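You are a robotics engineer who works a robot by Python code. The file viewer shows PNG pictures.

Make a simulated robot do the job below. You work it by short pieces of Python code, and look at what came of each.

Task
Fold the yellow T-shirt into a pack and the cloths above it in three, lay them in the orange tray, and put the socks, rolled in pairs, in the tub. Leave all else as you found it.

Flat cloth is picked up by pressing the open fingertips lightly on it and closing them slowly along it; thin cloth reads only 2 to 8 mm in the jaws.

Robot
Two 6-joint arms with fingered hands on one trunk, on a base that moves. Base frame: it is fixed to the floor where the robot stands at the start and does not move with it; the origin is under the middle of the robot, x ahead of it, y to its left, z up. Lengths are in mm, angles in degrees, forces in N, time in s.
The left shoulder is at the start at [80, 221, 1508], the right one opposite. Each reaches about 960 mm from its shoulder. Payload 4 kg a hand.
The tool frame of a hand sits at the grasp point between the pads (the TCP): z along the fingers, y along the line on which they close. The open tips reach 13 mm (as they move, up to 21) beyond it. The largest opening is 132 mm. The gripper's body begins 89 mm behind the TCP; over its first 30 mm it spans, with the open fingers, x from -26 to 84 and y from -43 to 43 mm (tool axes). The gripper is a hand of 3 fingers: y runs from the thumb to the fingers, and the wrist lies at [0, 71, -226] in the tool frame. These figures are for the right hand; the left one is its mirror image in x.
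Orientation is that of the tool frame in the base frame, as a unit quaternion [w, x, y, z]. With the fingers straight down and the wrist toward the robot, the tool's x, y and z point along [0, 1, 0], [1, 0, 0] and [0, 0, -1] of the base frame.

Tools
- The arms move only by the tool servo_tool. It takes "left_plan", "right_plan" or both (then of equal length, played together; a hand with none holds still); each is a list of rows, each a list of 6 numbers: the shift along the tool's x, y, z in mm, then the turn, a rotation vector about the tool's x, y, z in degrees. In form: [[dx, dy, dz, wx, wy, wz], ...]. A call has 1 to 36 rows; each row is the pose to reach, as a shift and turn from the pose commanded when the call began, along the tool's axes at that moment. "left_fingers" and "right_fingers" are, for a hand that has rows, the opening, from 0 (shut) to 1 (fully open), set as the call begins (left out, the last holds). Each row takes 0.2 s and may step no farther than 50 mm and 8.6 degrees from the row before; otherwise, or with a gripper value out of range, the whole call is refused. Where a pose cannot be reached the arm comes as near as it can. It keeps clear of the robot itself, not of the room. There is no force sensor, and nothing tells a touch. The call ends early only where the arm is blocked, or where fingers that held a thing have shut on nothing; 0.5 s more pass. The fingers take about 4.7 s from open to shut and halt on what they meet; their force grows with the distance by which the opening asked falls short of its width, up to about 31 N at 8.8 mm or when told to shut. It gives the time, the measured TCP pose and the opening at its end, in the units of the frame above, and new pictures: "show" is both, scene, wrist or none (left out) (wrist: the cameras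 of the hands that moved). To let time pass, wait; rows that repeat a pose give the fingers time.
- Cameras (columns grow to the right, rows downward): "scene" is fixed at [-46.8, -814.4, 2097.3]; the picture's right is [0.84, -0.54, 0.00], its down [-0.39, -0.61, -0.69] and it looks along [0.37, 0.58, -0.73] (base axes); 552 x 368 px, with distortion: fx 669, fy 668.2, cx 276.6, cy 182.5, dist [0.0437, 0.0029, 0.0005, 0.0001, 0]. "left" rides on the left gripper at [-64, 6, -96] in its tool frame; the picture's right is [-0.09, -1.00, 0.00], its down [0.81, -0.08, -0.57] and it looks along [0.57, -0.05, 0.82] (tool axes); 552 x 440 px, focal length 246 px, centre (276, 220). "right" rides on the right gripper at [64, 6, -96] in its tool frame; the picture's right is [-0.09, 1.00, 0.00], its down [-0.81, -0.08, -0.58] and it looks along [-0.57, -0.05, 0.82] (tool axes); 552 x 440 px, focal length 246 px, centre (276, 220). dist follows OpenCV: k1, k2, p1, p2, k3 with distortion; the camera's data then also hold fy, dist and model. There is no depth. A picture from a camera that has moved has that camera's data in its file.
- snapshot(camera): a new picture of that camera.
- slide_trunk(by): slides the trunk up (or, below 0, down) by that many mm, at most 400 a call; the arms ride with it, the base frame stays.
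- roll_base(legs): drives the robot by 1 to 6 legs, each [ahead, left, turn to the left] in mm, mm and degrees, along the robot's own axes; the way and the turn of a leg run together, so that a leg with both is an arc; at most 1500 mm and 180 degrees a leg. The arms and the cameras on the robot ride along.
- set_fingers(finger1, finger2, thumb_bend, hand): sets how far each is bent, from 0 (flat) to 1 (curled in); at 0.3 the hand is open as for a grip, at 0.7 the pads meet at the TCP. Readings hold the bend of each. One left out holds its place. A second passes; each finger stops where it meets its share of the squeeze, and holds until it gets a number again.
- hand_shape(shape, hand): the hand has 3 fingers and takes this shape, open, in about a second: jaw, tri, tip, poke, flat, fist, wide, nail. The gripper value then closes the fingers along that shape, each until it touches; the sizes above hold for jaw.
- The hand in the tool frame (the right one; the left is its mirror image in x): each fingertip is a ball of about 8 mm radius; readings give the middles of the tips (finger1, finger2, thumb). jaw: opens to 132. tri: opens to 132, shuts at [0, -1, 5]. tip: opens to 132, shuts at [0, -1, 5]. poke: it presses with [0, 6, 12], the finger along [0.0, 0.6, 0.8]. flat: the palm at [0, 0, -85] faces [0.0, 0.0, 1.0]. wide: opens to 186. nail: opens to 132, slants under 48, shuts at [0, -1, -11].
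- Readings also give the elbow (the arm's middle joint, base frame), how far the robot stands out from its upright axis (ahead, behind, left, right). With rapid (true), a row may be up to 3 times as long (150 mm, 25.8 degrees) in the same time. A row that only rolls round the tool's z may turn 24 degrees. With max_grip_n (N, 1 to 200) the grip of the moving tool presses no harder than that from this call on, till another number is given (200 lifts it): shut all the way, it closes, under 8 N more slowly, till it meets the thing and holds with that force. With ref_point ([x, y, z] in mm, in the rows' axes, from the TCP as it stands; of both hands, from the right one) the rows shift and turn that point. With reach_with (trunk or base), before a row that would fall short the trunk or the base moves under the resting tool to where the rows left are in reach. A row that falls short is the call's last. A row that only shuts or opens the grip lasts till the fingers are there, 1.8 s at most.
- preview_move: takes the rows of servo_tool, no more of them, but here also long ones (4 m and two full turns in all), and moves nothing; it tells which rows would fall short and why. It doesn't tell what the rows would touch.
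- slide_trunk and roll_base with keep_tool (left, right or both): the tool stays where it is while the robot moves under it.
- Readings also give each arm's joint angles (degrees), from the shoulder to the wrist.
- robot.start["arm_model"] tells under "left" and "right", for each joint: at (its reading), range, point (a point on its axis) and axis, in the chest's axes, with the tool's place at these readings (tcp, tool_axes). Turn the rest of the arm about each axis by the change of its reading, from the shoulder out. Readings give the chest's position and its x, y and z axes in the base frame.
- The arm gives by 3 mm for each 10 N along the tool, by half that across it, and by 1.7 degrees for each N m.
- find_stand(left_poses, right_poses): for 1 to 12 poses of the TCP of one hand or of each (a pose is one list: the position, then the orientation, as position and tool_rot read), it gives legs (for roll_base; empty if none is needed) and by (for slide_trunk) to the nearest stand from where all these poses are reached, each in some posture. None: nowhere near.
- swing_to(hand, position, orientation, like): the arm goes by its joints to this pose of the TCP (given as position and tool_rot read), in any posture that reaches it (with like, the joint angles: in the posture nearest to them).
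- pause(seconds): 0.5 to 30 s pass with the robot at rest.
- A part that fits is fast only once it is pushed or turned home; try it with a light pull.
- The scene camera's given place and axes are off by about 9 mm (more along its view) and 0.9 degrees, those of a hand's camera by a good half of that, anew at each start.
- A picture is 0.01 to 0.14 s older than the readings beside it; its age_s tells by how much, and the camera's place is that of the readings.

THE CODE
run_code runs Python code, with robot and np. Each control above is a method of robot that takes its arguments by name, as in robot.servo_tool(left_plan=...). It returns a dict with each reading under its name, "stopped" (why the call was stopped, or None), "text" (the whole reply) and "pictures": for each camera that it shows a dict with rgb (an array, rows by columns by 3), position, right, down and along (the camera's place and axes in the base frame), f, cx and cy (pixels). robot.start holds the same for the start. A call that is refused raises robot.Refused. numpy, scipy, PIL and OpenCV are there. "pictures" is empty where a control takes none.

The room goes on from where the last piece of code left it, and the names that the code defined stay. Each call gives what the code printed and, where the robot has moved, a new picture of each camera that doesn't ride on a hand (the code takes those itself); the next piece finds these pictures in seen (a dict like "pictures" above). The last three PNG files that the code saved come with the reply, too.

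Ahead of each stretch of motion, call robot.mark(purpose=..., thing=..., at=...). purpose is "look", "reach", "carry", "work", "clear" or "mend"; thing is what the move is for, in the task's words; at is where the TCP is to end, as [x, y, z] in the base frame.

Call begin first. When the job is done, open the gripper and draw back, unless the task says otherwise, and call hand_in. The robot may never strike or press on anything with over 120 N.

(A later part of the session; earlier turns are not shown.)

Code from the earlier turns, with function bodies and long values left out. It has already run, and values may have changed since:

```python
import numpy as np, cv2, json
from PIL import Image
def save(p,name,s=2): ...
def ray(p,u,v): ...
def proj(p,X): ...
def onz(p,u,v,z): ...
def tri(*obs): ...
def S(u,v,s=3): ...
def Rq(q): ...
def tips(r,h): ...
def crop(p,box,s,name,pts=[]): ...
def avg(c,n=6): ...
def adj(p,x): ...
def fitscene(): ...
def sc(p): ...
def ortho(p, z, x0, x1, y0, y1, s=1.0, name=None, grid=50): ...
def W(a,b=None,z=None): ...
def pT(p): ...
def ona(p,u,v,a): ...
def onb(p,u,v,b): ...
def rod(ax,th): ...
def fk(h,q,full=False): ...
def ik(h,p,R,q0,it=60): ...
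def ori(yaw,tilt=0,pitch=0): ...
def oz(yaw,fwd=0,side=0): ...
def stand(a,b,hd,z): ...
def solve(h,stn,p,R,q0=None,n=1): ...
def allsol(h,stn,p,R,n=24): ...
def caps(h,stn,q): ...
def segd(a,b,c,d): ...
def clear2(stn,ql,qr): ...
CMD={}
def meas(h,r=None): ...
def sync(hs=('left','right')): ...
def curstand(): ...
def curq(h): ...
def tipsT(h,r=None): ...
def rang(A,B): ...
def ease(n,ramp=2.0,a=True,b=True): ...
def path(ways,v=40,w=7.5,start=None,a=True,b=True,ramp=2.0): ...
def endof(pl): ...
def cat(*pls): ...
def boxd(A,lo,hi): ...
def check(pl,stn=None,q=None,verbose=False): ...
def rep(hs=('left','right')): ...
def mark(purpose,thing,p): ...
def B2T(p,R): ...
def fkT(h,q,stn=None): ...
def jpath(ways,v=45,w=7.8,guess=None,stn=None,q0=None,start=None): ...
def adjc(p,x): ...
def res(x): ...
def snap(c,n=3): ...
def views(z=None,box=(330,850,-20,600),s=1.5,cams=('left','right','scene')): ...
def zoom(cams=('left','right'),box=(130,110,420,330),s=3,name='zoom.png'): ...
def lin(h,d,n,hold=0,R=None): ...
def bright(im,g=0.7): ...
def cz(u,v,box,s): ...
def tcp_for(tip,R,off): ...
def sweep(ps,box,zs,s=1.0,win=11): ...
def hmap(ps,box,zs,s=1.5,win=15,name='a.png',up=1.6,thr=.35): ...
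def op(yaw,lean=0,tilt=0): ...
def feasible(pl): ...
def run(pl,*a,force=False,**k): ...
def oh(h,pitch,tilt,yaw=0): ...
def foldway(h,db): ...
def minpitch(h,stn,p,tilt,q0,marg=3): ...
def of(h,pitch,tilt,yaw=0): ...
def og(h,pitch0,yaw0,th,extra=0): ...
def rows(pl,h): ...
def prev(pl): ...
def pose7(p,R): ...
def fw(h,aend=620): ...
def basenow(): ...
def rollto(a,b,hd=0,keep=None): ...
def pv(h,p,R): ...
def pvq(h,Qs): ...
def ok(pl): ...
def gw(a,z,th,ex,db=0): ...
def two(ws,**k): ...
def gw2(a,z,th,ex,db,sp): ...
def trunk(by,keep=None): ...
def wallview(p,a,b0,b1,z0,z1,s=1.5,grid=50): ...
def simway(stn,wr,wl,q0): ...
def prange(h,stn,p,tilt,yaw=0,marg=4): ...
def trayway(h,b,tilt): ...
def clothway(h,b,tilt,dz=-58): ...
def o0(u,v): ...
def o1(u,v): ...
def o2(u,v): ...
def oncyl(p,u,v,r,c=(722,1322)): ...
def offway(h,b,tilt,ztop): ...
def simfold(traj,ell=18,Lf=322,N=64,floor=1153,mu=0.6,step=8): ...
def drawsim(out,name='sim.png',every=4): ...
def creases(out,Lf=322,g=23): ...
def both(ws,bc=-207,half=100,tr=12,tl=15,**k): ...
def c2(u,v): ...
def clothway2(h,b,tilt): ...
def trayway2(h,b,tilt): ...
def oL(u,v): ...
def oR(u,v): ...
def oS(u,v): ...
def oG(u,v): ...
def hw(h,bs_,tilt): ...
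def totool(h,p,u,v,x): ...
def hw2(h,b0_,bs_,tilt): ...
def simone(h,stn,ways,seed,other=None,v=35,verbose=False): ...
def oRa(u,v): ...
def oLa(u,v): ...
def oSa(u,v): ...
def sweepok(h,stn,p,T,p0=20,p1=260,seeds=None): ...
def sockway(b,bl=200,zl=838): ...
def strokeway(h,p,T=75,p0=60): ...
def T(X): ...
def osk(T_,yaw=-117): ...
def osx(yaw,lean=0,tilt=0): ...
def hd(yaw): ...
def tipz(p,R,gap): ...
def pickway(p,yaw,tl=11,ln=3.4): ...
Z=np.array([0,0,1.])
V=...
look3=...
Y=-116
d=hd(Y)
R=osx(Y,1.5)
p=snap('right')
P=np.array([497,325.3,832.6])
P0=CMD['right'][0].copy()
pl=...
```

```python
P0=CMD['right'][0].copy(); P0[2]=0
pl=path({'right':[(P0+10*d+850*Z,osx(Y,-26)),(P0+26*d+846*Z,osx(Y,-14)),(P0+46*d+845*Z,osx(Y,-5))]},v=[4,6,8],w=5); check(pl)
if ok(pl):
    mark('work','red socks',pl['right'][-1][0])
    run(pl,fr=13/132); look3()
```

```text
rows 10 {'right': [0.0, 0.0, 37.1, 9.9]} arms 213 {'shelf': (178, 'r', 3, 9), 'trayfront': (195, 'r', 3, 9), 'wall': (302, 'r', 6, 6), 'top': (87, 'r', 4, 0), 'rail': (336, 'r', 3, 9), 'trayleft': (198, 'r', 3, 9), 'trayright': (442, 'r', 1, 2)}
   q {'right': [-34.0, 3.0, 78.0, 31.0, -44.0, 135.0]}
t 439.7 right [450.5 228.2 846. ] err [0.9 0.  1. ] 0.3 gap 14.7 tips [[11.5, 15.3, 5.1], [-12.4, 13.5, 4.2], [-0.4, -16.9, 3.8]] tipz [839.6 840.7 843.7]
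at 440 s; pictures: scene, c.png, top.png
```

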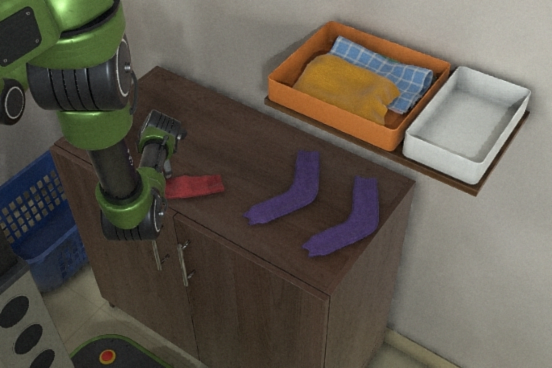

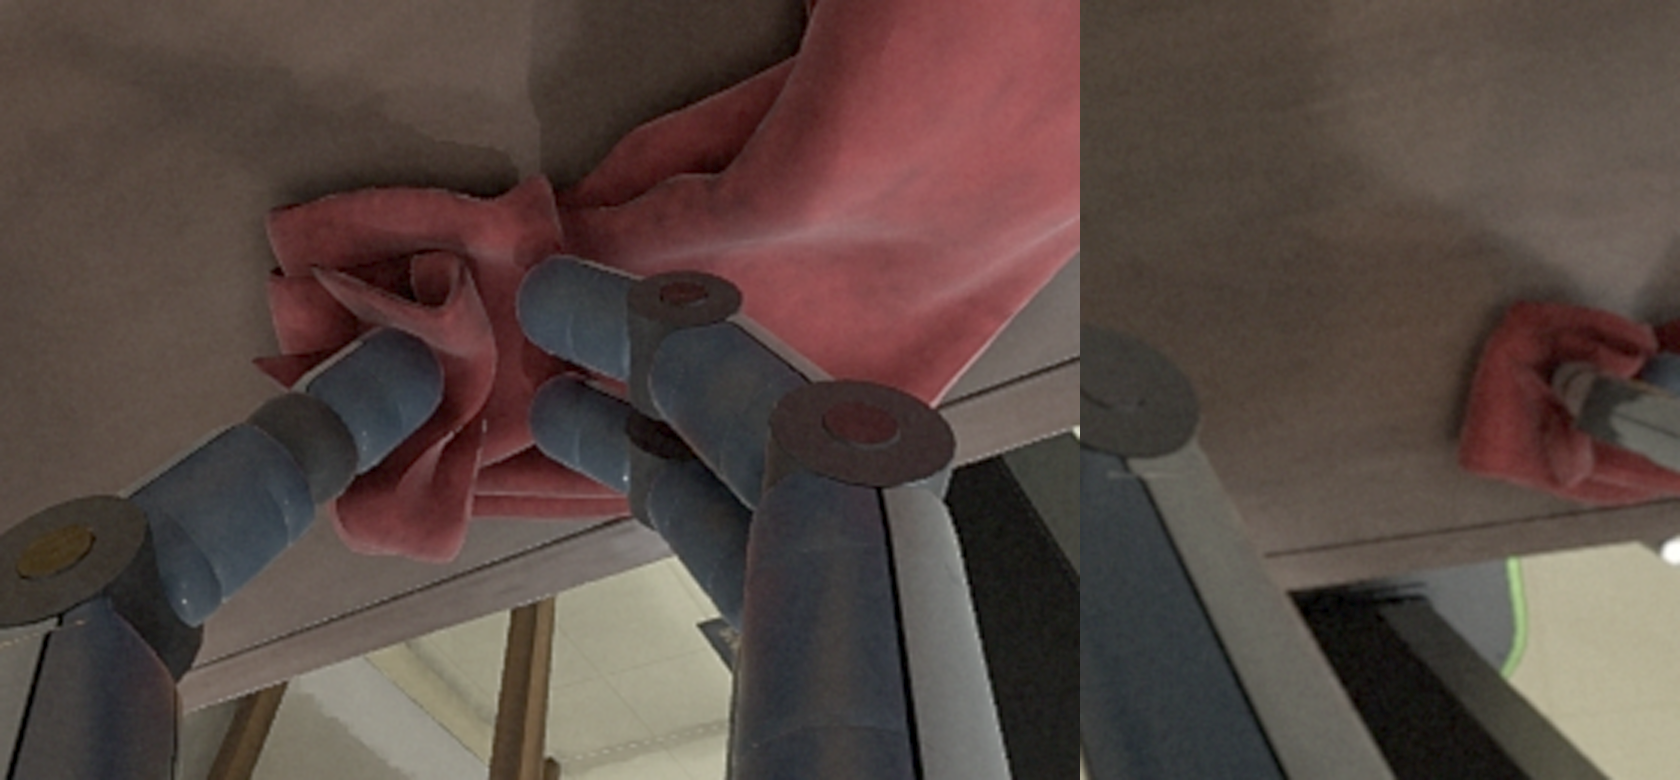

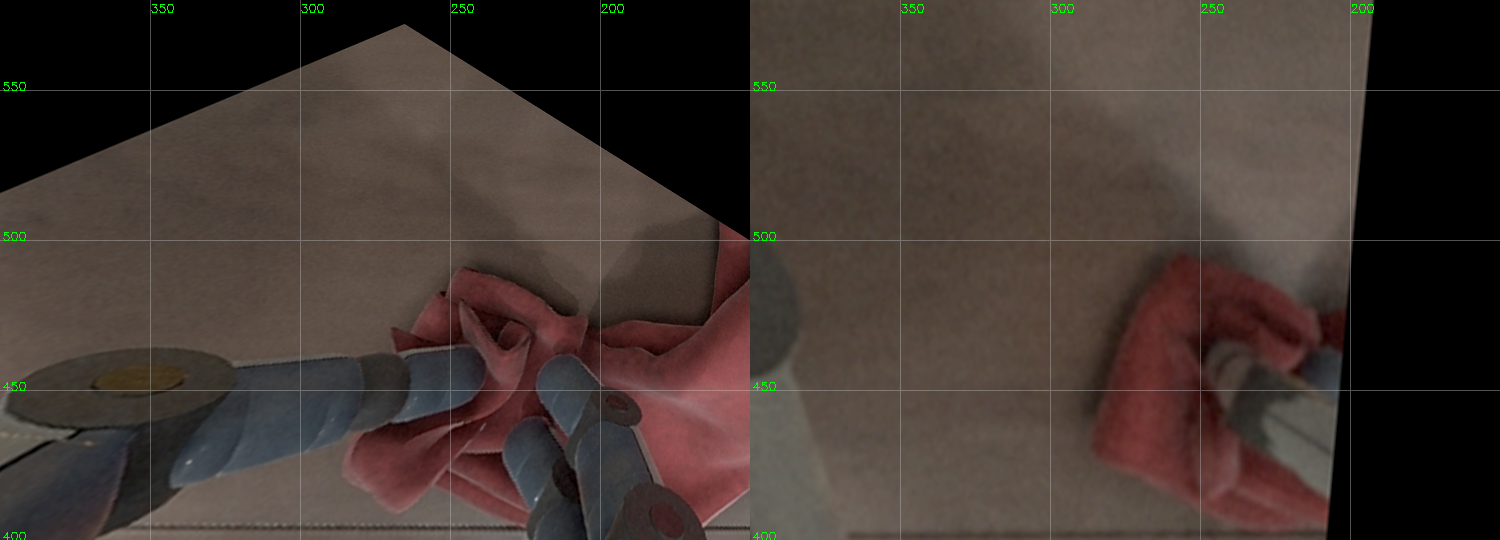

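```python
P0=CMD['right'][0].copy(); P0[2]=0
mark('reach','red socks',[461,262,880])
pl=path({'right':[(P0+4*d+862*Z,osx(Y,-5)),(P0+2*d+878*Z,osx(Y,0))]},v=[10,14],b=False)
pl2=path({'right':[([461,258,886],osx(-112,16))]},v=14,w=6,start=endof(pl),a=False)
pl=cat(pl,pl2); check(pl)
if ok(pl):
    run(pl,fr=40/132); look3((370,550,120,370))
```

```text
rows 8 {'right': [0.0, 0.0, 21.9, 5.8]} arms 128 {'shelf': (170, 'r', 3, 2), 'trayfront': (186, 'r', 3, 2), 'wall': (276, 'r', 6, 7), 'top': (97, 'r', 4, 0), 'rail': (252, 'r', 3, 7), 'trayleft': (189, 'r', 3, 2), 'trayright': (443, 'r', 1, 2)}
   q {'right': [-41.0, 18.0, 68.0, 12.0, -65.0, 150.0]}
t 442.4 right [461.6 258.  887. ] err [ 0.6 -0.   1. ] 0.2 gap 40.6 tips [[11.5, 28.3, 4.8], [-12.5, 28.5, 5.4], [0.0, -29.0, 3.8]] tipz [890.2 889.6 875.4]
at 442 s; pictures: scene, c.png, top.png
```

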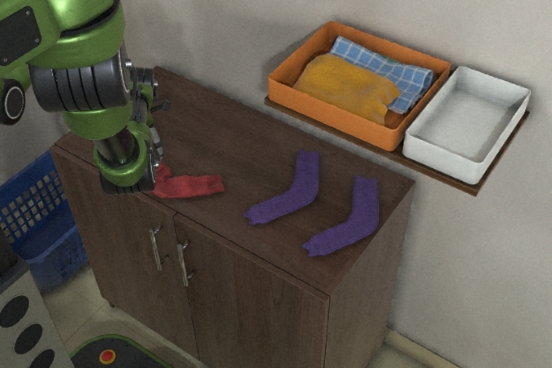

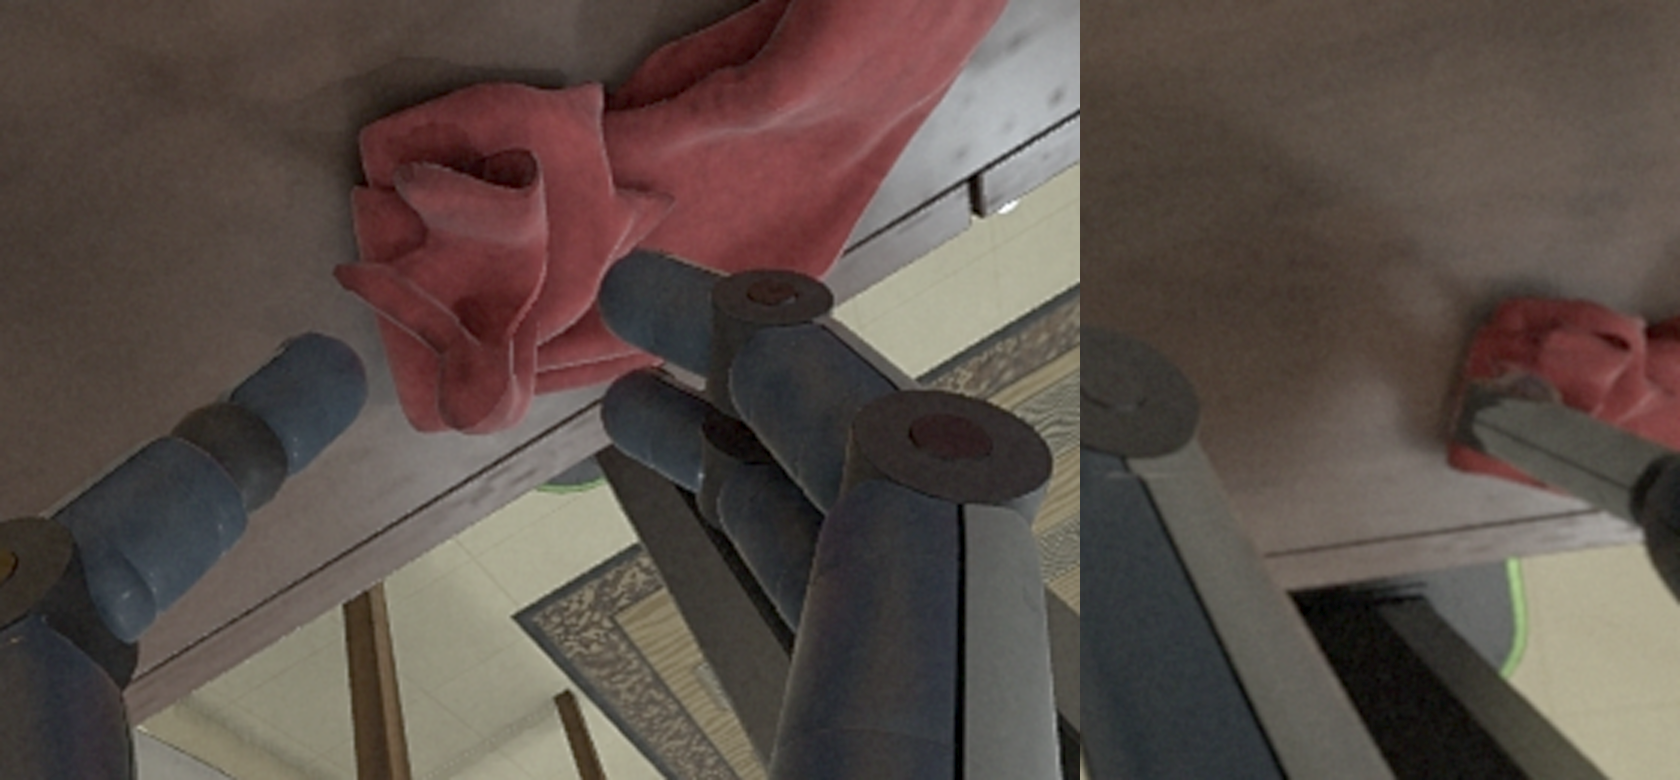

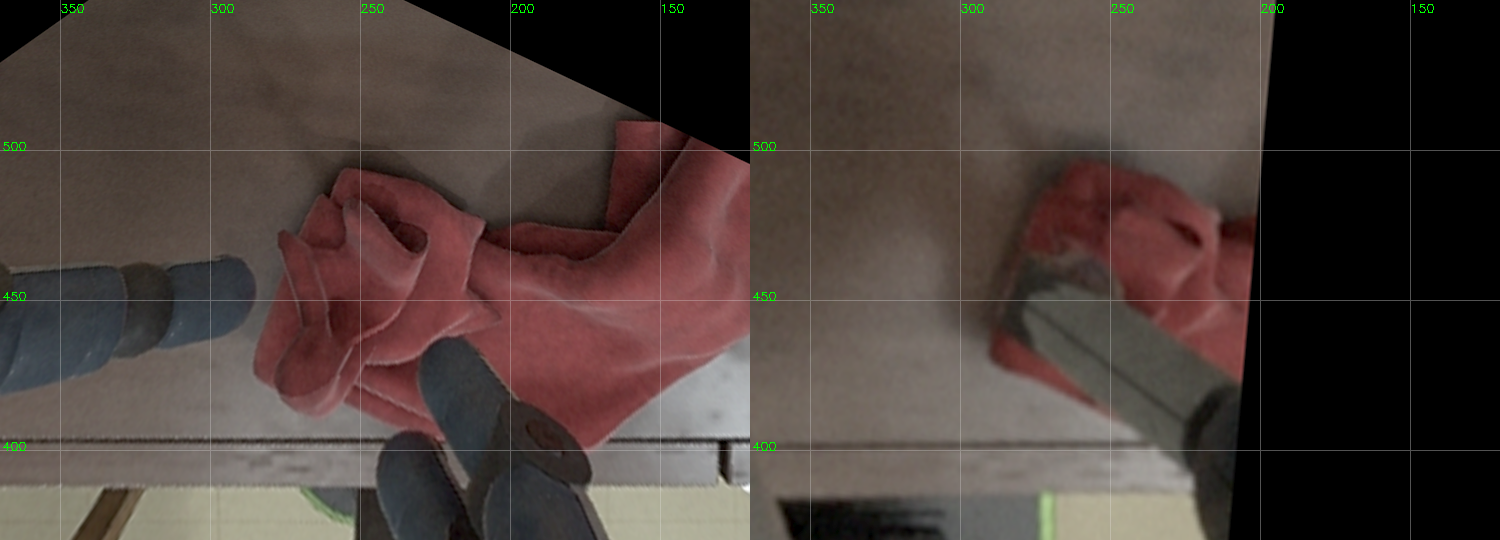

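```python
Y=-113; d=hd(Y); E=np.array([459,275,0.])
G=E+11.3*d+842.7*Z; print(tipz(G,osx(Y,22),36).round(1))
mark('reach','red socks',G)
pl=path({'right':[(G-4*d+16*Z,osx(Y,22)),(G,osx(Y,22))]},v=[16,8]); check(pl)
if ok(pl):
    run(pl,fr=37/132); look3((370,550,120,370))
```

```text
[[455.5 236.  847.8]
 [433.4 245.4 847.8]
 [463.6 285.8 829.1]]
rows 6 {'right': [0.0, 0.0, 18.3, 7.0]} arms 110 {'shelf': (237, 'r', 1, 0), 'trayfront': (245, 'r', 1, 0), 'wall': (276, 'r', 6, 0), 'top': (84, 'r', 4, 5), 'rail': (255, 'r', 3, 0), 'trayleft': (250, 'r', 1, 0), 'trayright': (462, 'r', 1, 0)}
   q {'right': [-43.0, 25.0, 50.0, 8.0, -58.0, 153.0]}
t 443.8 right [455.7 266.4 844.6] err [1.1 1.8 1.9] 0.1 gap 36.5 tips [[11.9, 26.9, 5.6], [-12.2, 25.4, 6.4], [0.0, -26.9, 3.8]] tipz [849.5 848.2 831. ]
at 444 s; pictures: scene, c.png, top.png
```

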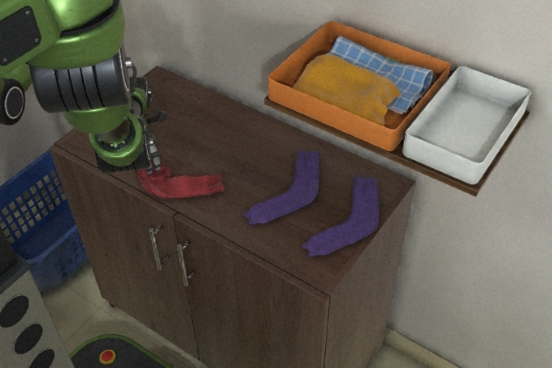

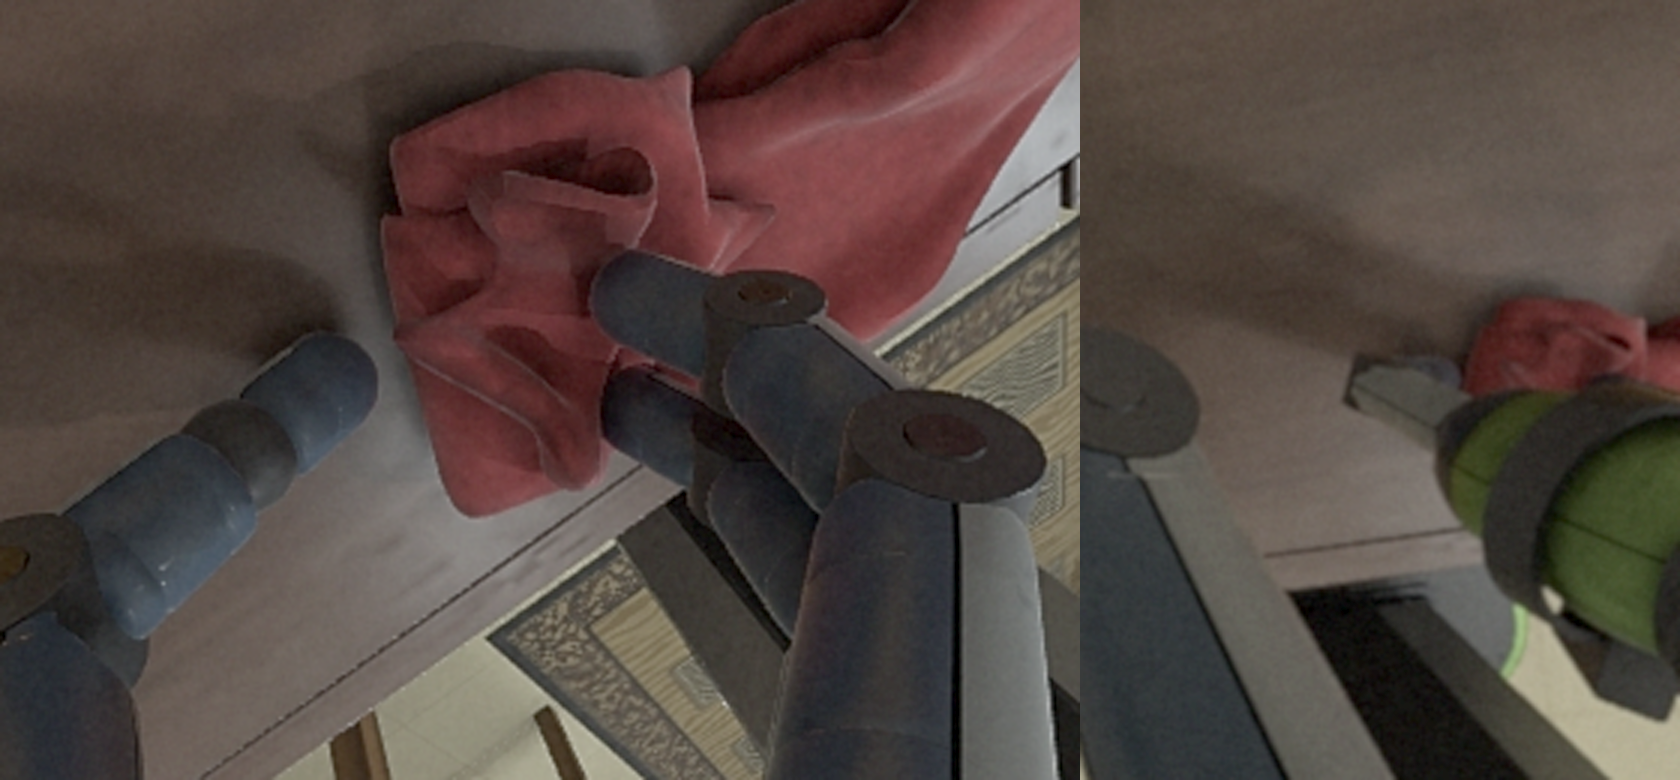

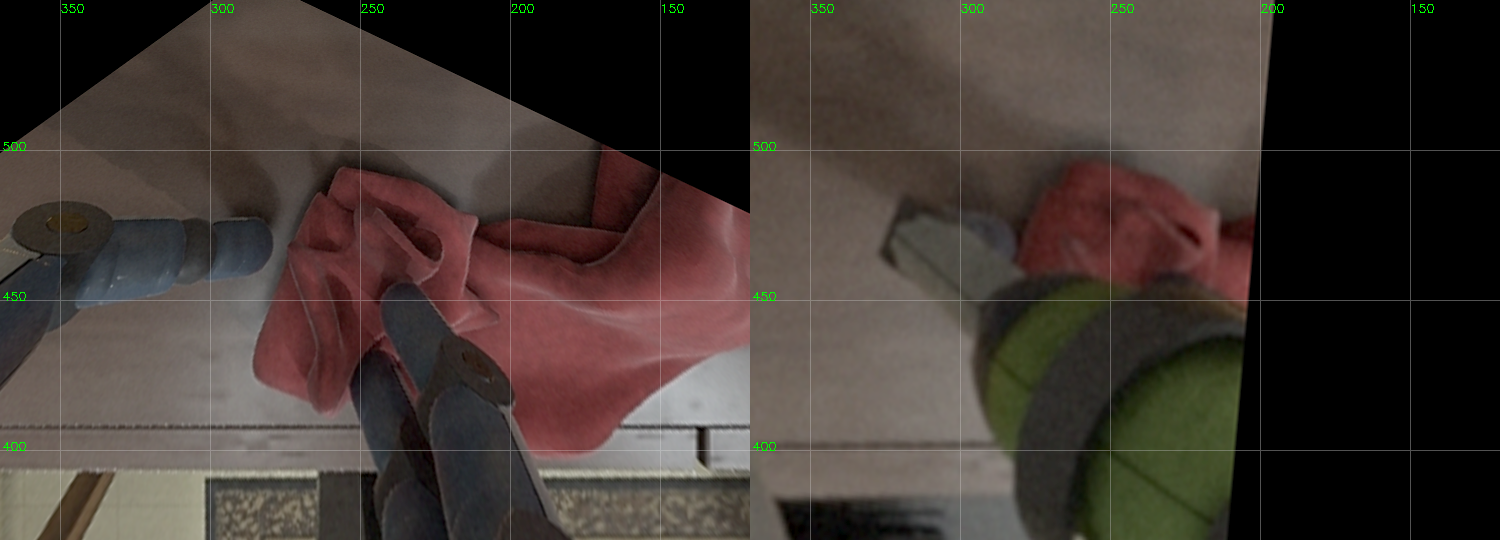

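```python
G=CMD['right'][0]+3*d-2.6*Z
run(path({'right':[(G,osx(Y,22))]},v=4))
run({'right':lin('right',[0,0,0],1,0)},fr=0,max_grip_n=20)
look3((370,550,120,370))
```

```text
t 444.9 right [455.5 264.5 843.6] err [2.1 2.6 3.5] 0.5 gap 37.4 tips [[11.9, 26.9, 5.6], [-12.2, 25.4, 6.4], [0.0, -26.9, 3.8]] tipz [848.3 847.  830.2]
t 447.2 right [454.5 262.3 841. ] err [1.  0.5 0.9] 0.2 gap 0.0 tips [[11.8, 9.0, 6.4], [-11.5, 9.5, 6.7], [0.2, -9.8, 5.2]] tipz [838.5 838.3 832.5]
at 447 s; pictures: scene, c.png, top.png
```

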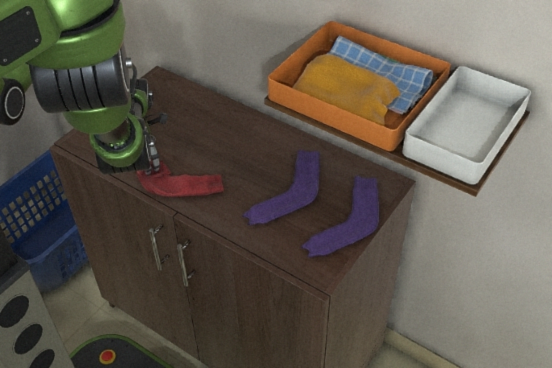

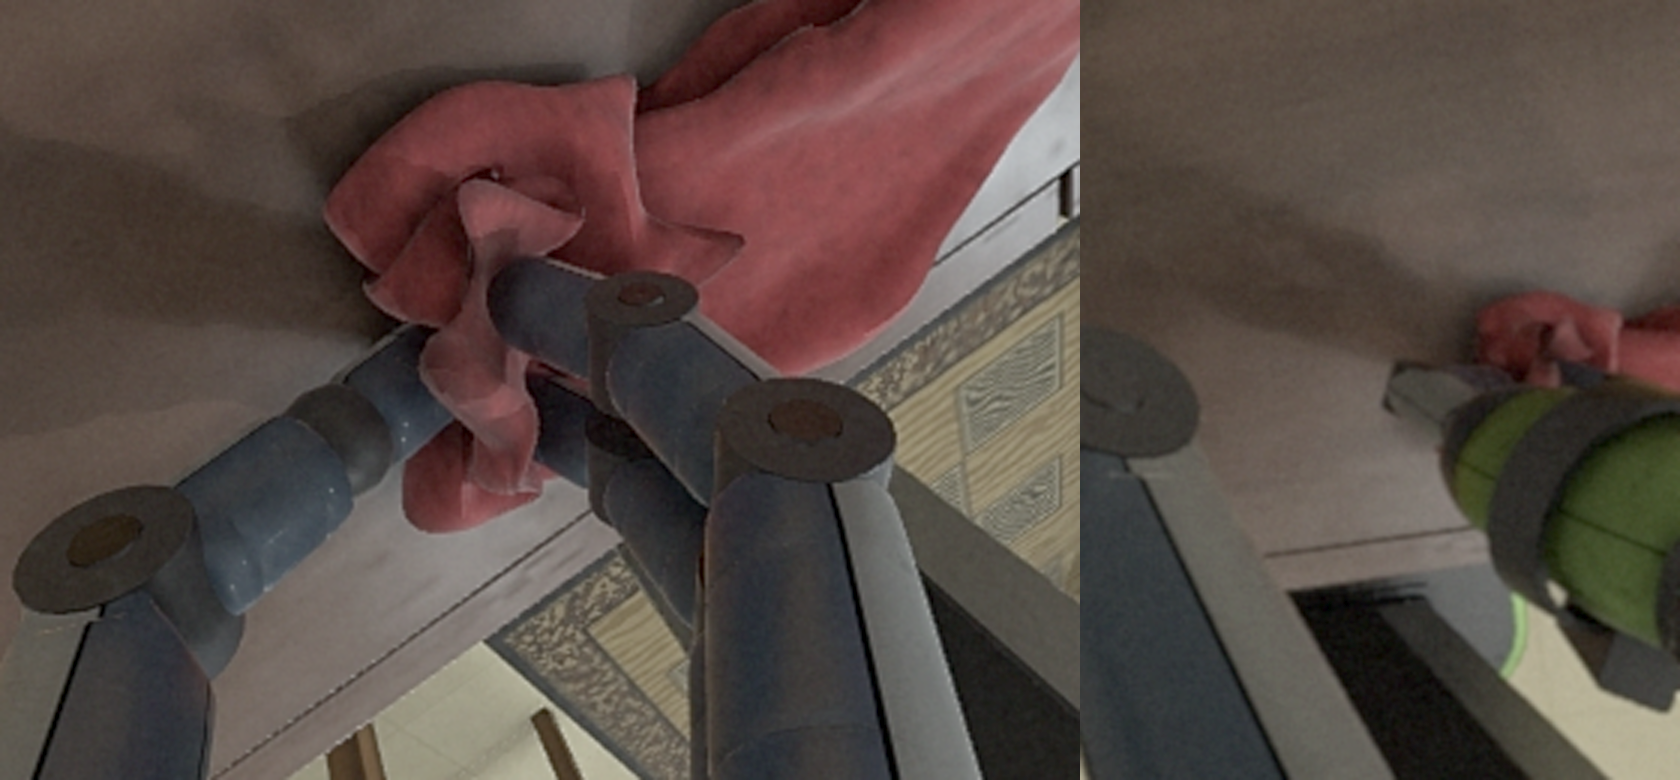

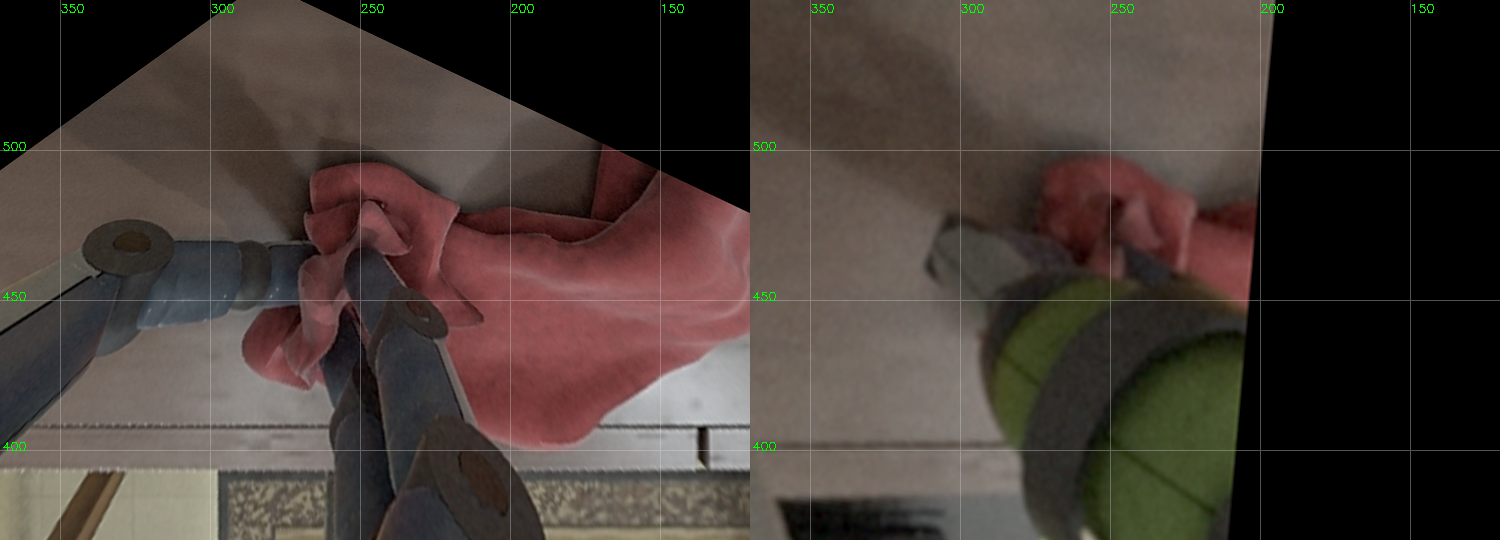

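```python
pl=path({'right':[([453,257,858],osx(-112,14)),([448,232,877],osx(-105,-10)),([450,202,869],osx(-97,-34)),([451,190,852],osx(-94,-46))]},v=[14,16,16,12],w=7.5); check(pl)
if ok(pl):
    mark('work','red socks',pl['right'][-1][0])
    run(pl); look3((370,550,70,320))
```

```text
rows 12 {'right': [0.0, 0.0, 20.1, 12.3]} arms 126 {'shelf': (109, 'r', 3, 9), 'trayfront': (131, 'r', 3, 8), 'wall': (281, 'r', 6, 0), 'top': (67, 'r', 4, 11), 'rail': (280, 'r', 3, 1), 'trayleft': (135, 'r', 3, 8), 'trayright': (344, 'r', 3, 11)}
   q {'right': [-8.0, 5.0, 55.0, 93.0, -78.0, 61.0]}
t 450.5 right [451.8 190.2 852.8] err [0.8 0.2 0.8] 0.1 gap 0.0 tips [[11.1, 7.7, 5.1], [-11.4, 7.9, 5.7], [0.2, -9.8, 5.2]] tipz [843.7 843.2 856.2]
at 451 s; pictures: scene, c.png, top.png
```

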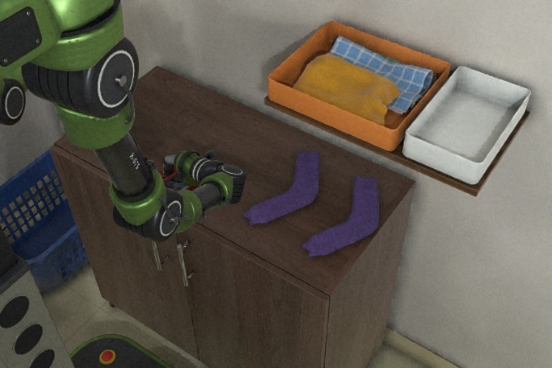

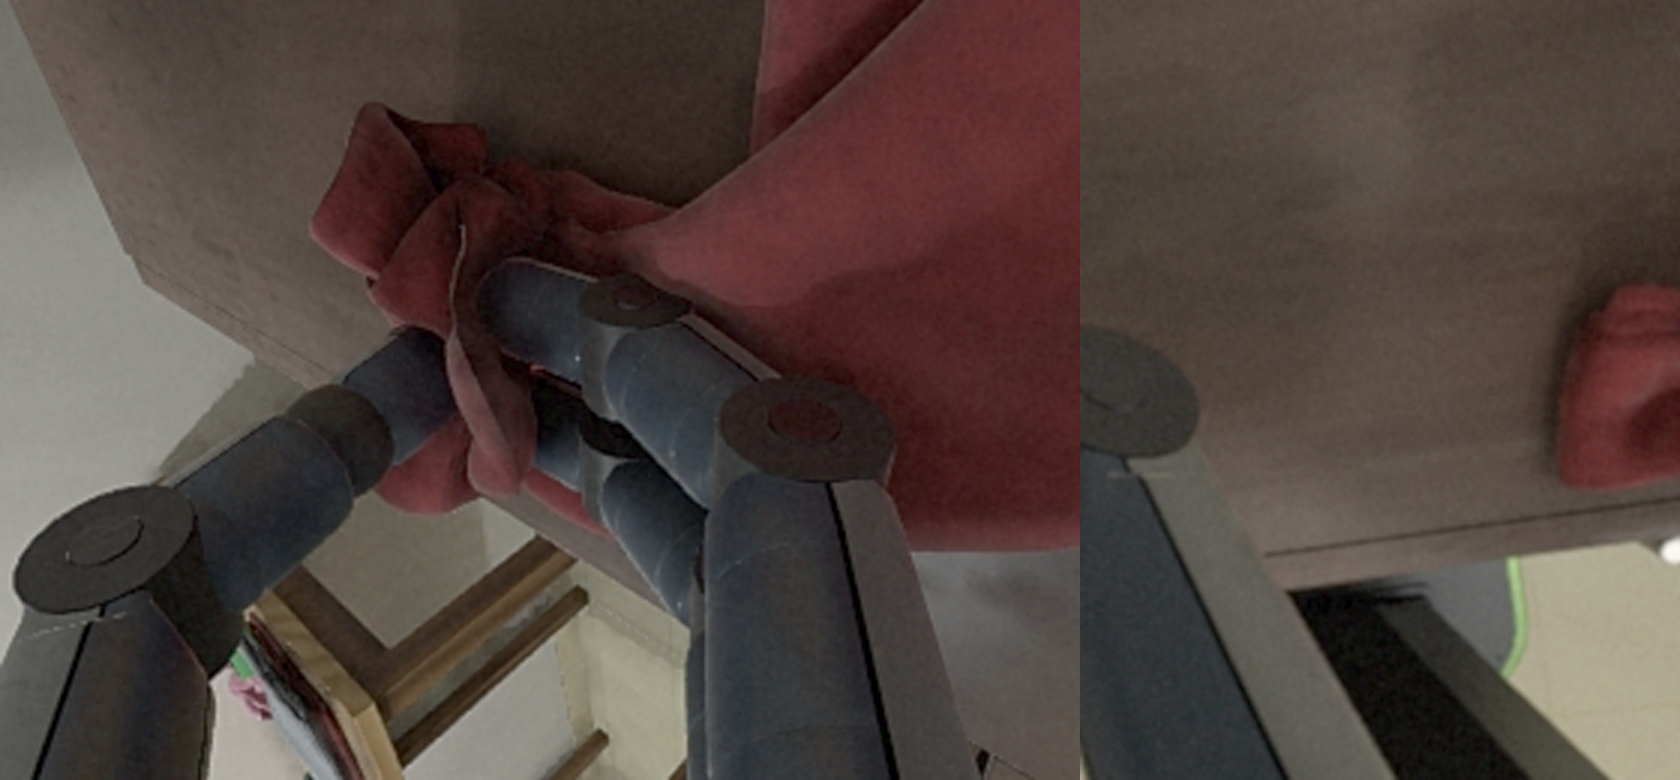

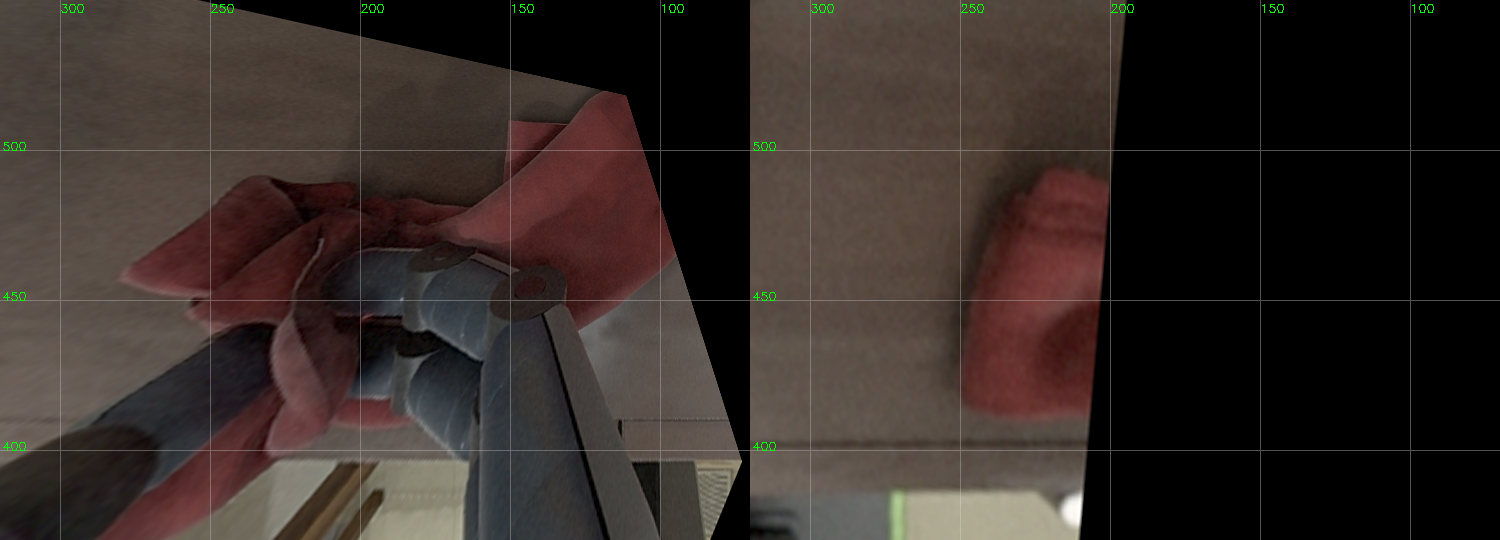

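```python
def release(gap,nextp,nyaw,ngap,fwd=18):
    p0,R0=CMD['right']; yv=R0[:,1].copy(); dd=yv*[1,1,0]; dd/=np.linalg.norm(dd); yaw=np.degrees(np.arctan2(dd[1],dd[0]))
    mark('clear','rolled socks',p0+fwd*dd+25*Z)
    pl={'right':[(p0-yv*x+dd*f,R0) for x,f in ((1,0),(3,1),(5,3),(6,7),(6,12),(5,fwd))]}
    run(pl,fr=gap/132,quiet=True); p1=CMD['right'][0]
    mark('reach','rolled socks',nextp)
    pl=path({'right':[(p1+5*dd+16*Z,osx(yaw,-40)),(p1-2*dd+36*Z,osx((yaw+nyaw)/2,-18)),(nextp,osx(nyaw,14))]},v=[12,16,20],w=7.8); check(pl)
    if ok(pl): run(pl,fr=ngap/132)
release(17,[453,218,895],-88,46)
look3((370,550,70,320))
```

```text
rows 10 {'right': [0.0, 0.0, 36.3, 9.9]} arms 165 {'shelf': (79, 'r', 3, 3), 'trayfront': (96, 'r', 3, 3), 'wall': (288, 'r', 6, 9), 'top': (77, 'r', 4, 0), 'rail': (255, 'r', 3, 9), 'trayleft': (101, 'r', 3, 3), 'trayright': (325, 'r', 3, 1)}
   q {'right': [-37.0, 12.0, 78.0, 22.0, -75.0, 122.0]}
t 456.2 right [454.  218.1 895.6] err [1.  0.1 0.6] 0.3 gap 45.4 tips [[11.9, 31.0, 5.7], [-11.8, 30.2, 5.2], [-0.9, -32.6, 4.5]] tipz [897.6 897.8 883.4]
at 456 s; pictures: scene, c.png, top.png
```

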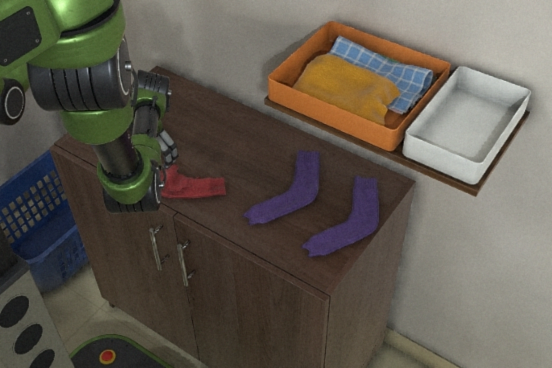

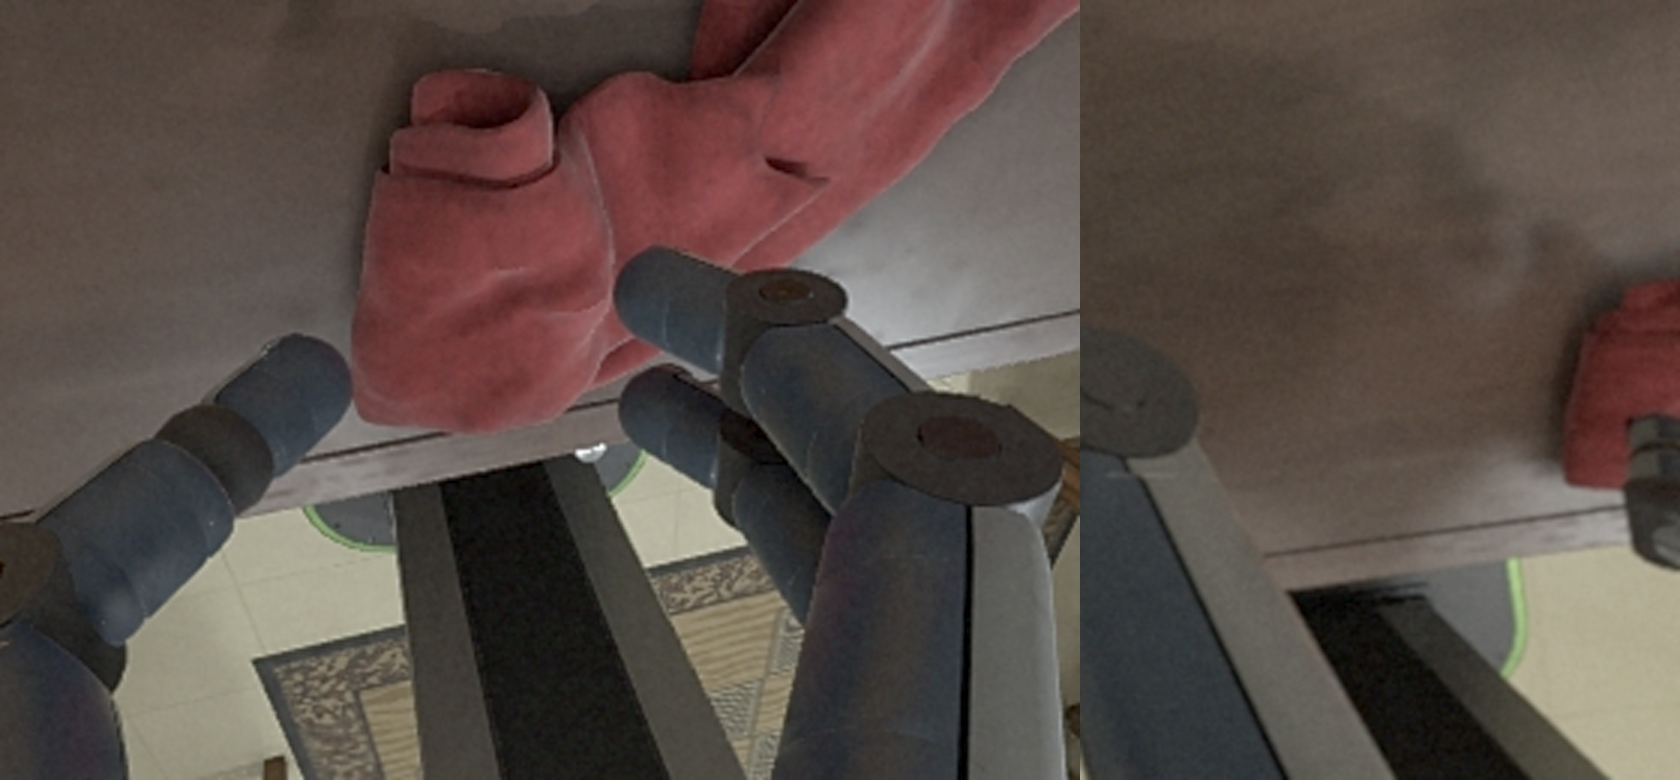

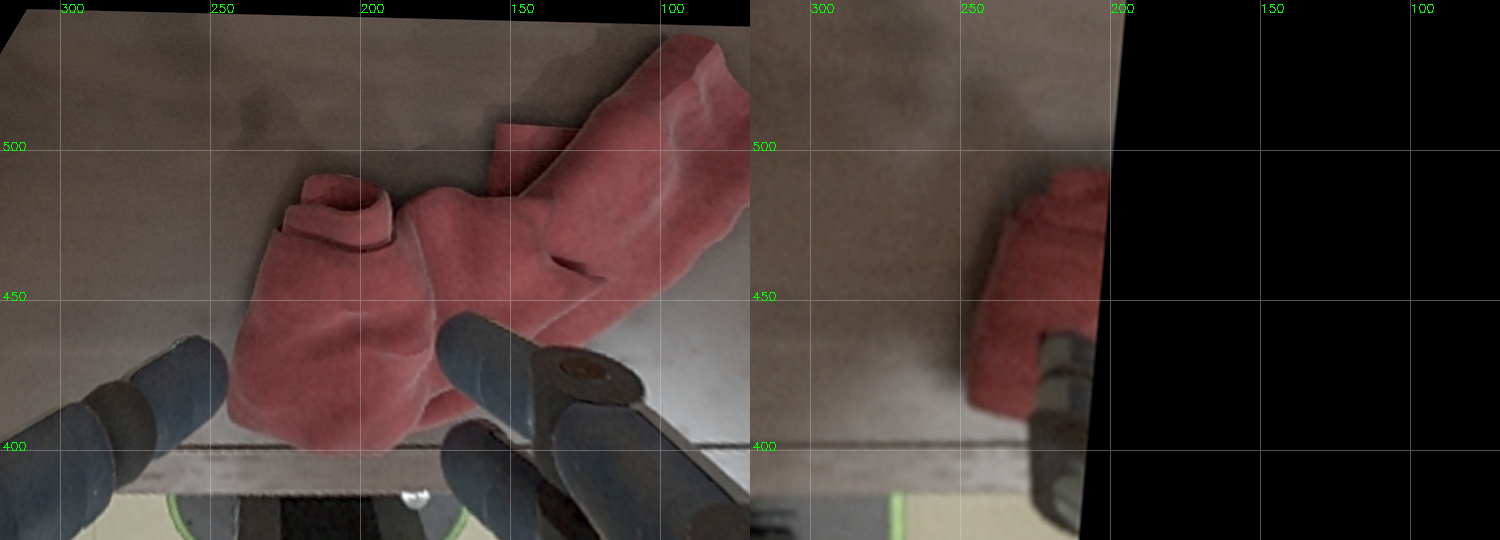

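```python
Y=-88; G=np.array([450,188,846.7]); print(tipz(G,osx(Y,-11),29).round(1))
mark('mend','red socks',G)
pl=path({'right':[(G+20*Z,osx(Y,-8)),(G,osx(Y,-11))]},v=[16,8]); check(pl)
def look1(box=(370,550,70,320),z=835,rb=(100,80,460,350)):
    global V
    V={c:snap(c,2) for c in('right','scene')}
    A_=crop(V['right'],rb,3,'c.png'); B_=ortho(V['right'],z,*box,3); H=max(A_.shape[0],B_.shape[0])
    pad=lambda im:np.vstack([im,np.zeros((H-im.shape[0],im.shape[1],3),'uint8')])
    Image.fromarray(bright(np.hstack([pad(A_),pad(B_)]))).save('c.png')
if ok(pl):
    run(pl,fr=29/132); look1()
```

```text
[[462.7 167.3 837.5]
 [438.7 166.5 837.5]
 [449.2 211.3 847.2]]
rows 7 {'right': [0.0, 0.0, 41.2, 9.4]} arms 187 {'shelf': (110, 'r', 3, 3), 'trayfront': (129, 'r', 3, 3), 'wall': (288, 'r', 6, 0), 'top': (95, 'r', 4, 6), 'rail': (261, 'r', 3, 0), 'trayleft': (132, 'r', 3, 3), 'trayright': (395, 'r', 3, 4)}
   q {'right': [-22.0, 4.0, 75.0, 52.0, -68.0, 94.0]}
t 457.9 right [451.  187.7 847.5] err [ 1.  -0.3  0.8] 0.2 gap 28.8 tips [[11.3, 22.7, 4.6], [-11.5, 21.9, 4.7], [-0.2, -23.9, 4.4]] tipz [838.7 838.7 847.7]
at 458 s; pictures: scene, c.png
```

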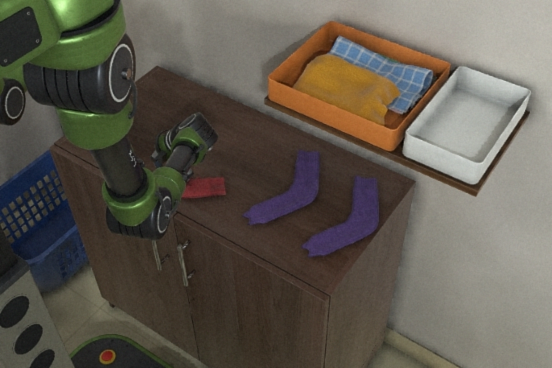

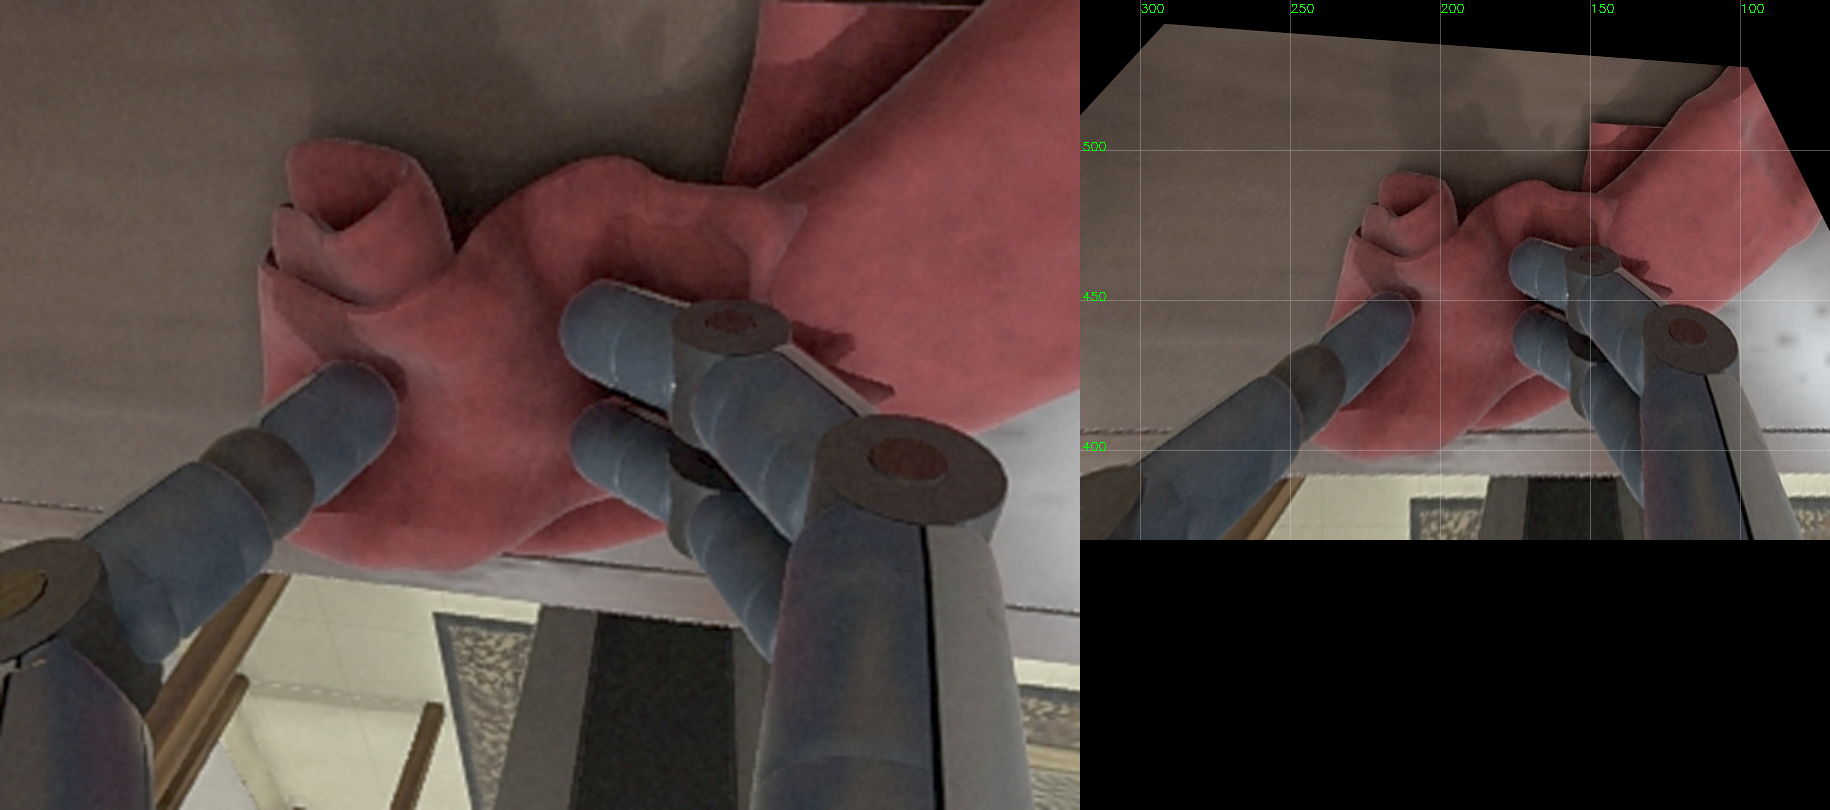

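```python
p0,R0=CMD['right']
pl={'right':[(p0+np.array([0,6,-4.0])*f,R0) for f in (.15,.35,.55,.75,.9,1)]}
run(pl,fr=0,max_grip_n=20); look1()
```

```text
t 459.8 right [450.8 194.4 844.2] err [0.8 0.4 1.5] 0.2 gap 0.0 tips [[12.7, 6.7, 6.2], [-12.4, 5.8, 6.2], [-0.1, -11.2, 5.2]] tipz [836.9 837.  841.2]
at 460 s; pictures: scene, c.png
```

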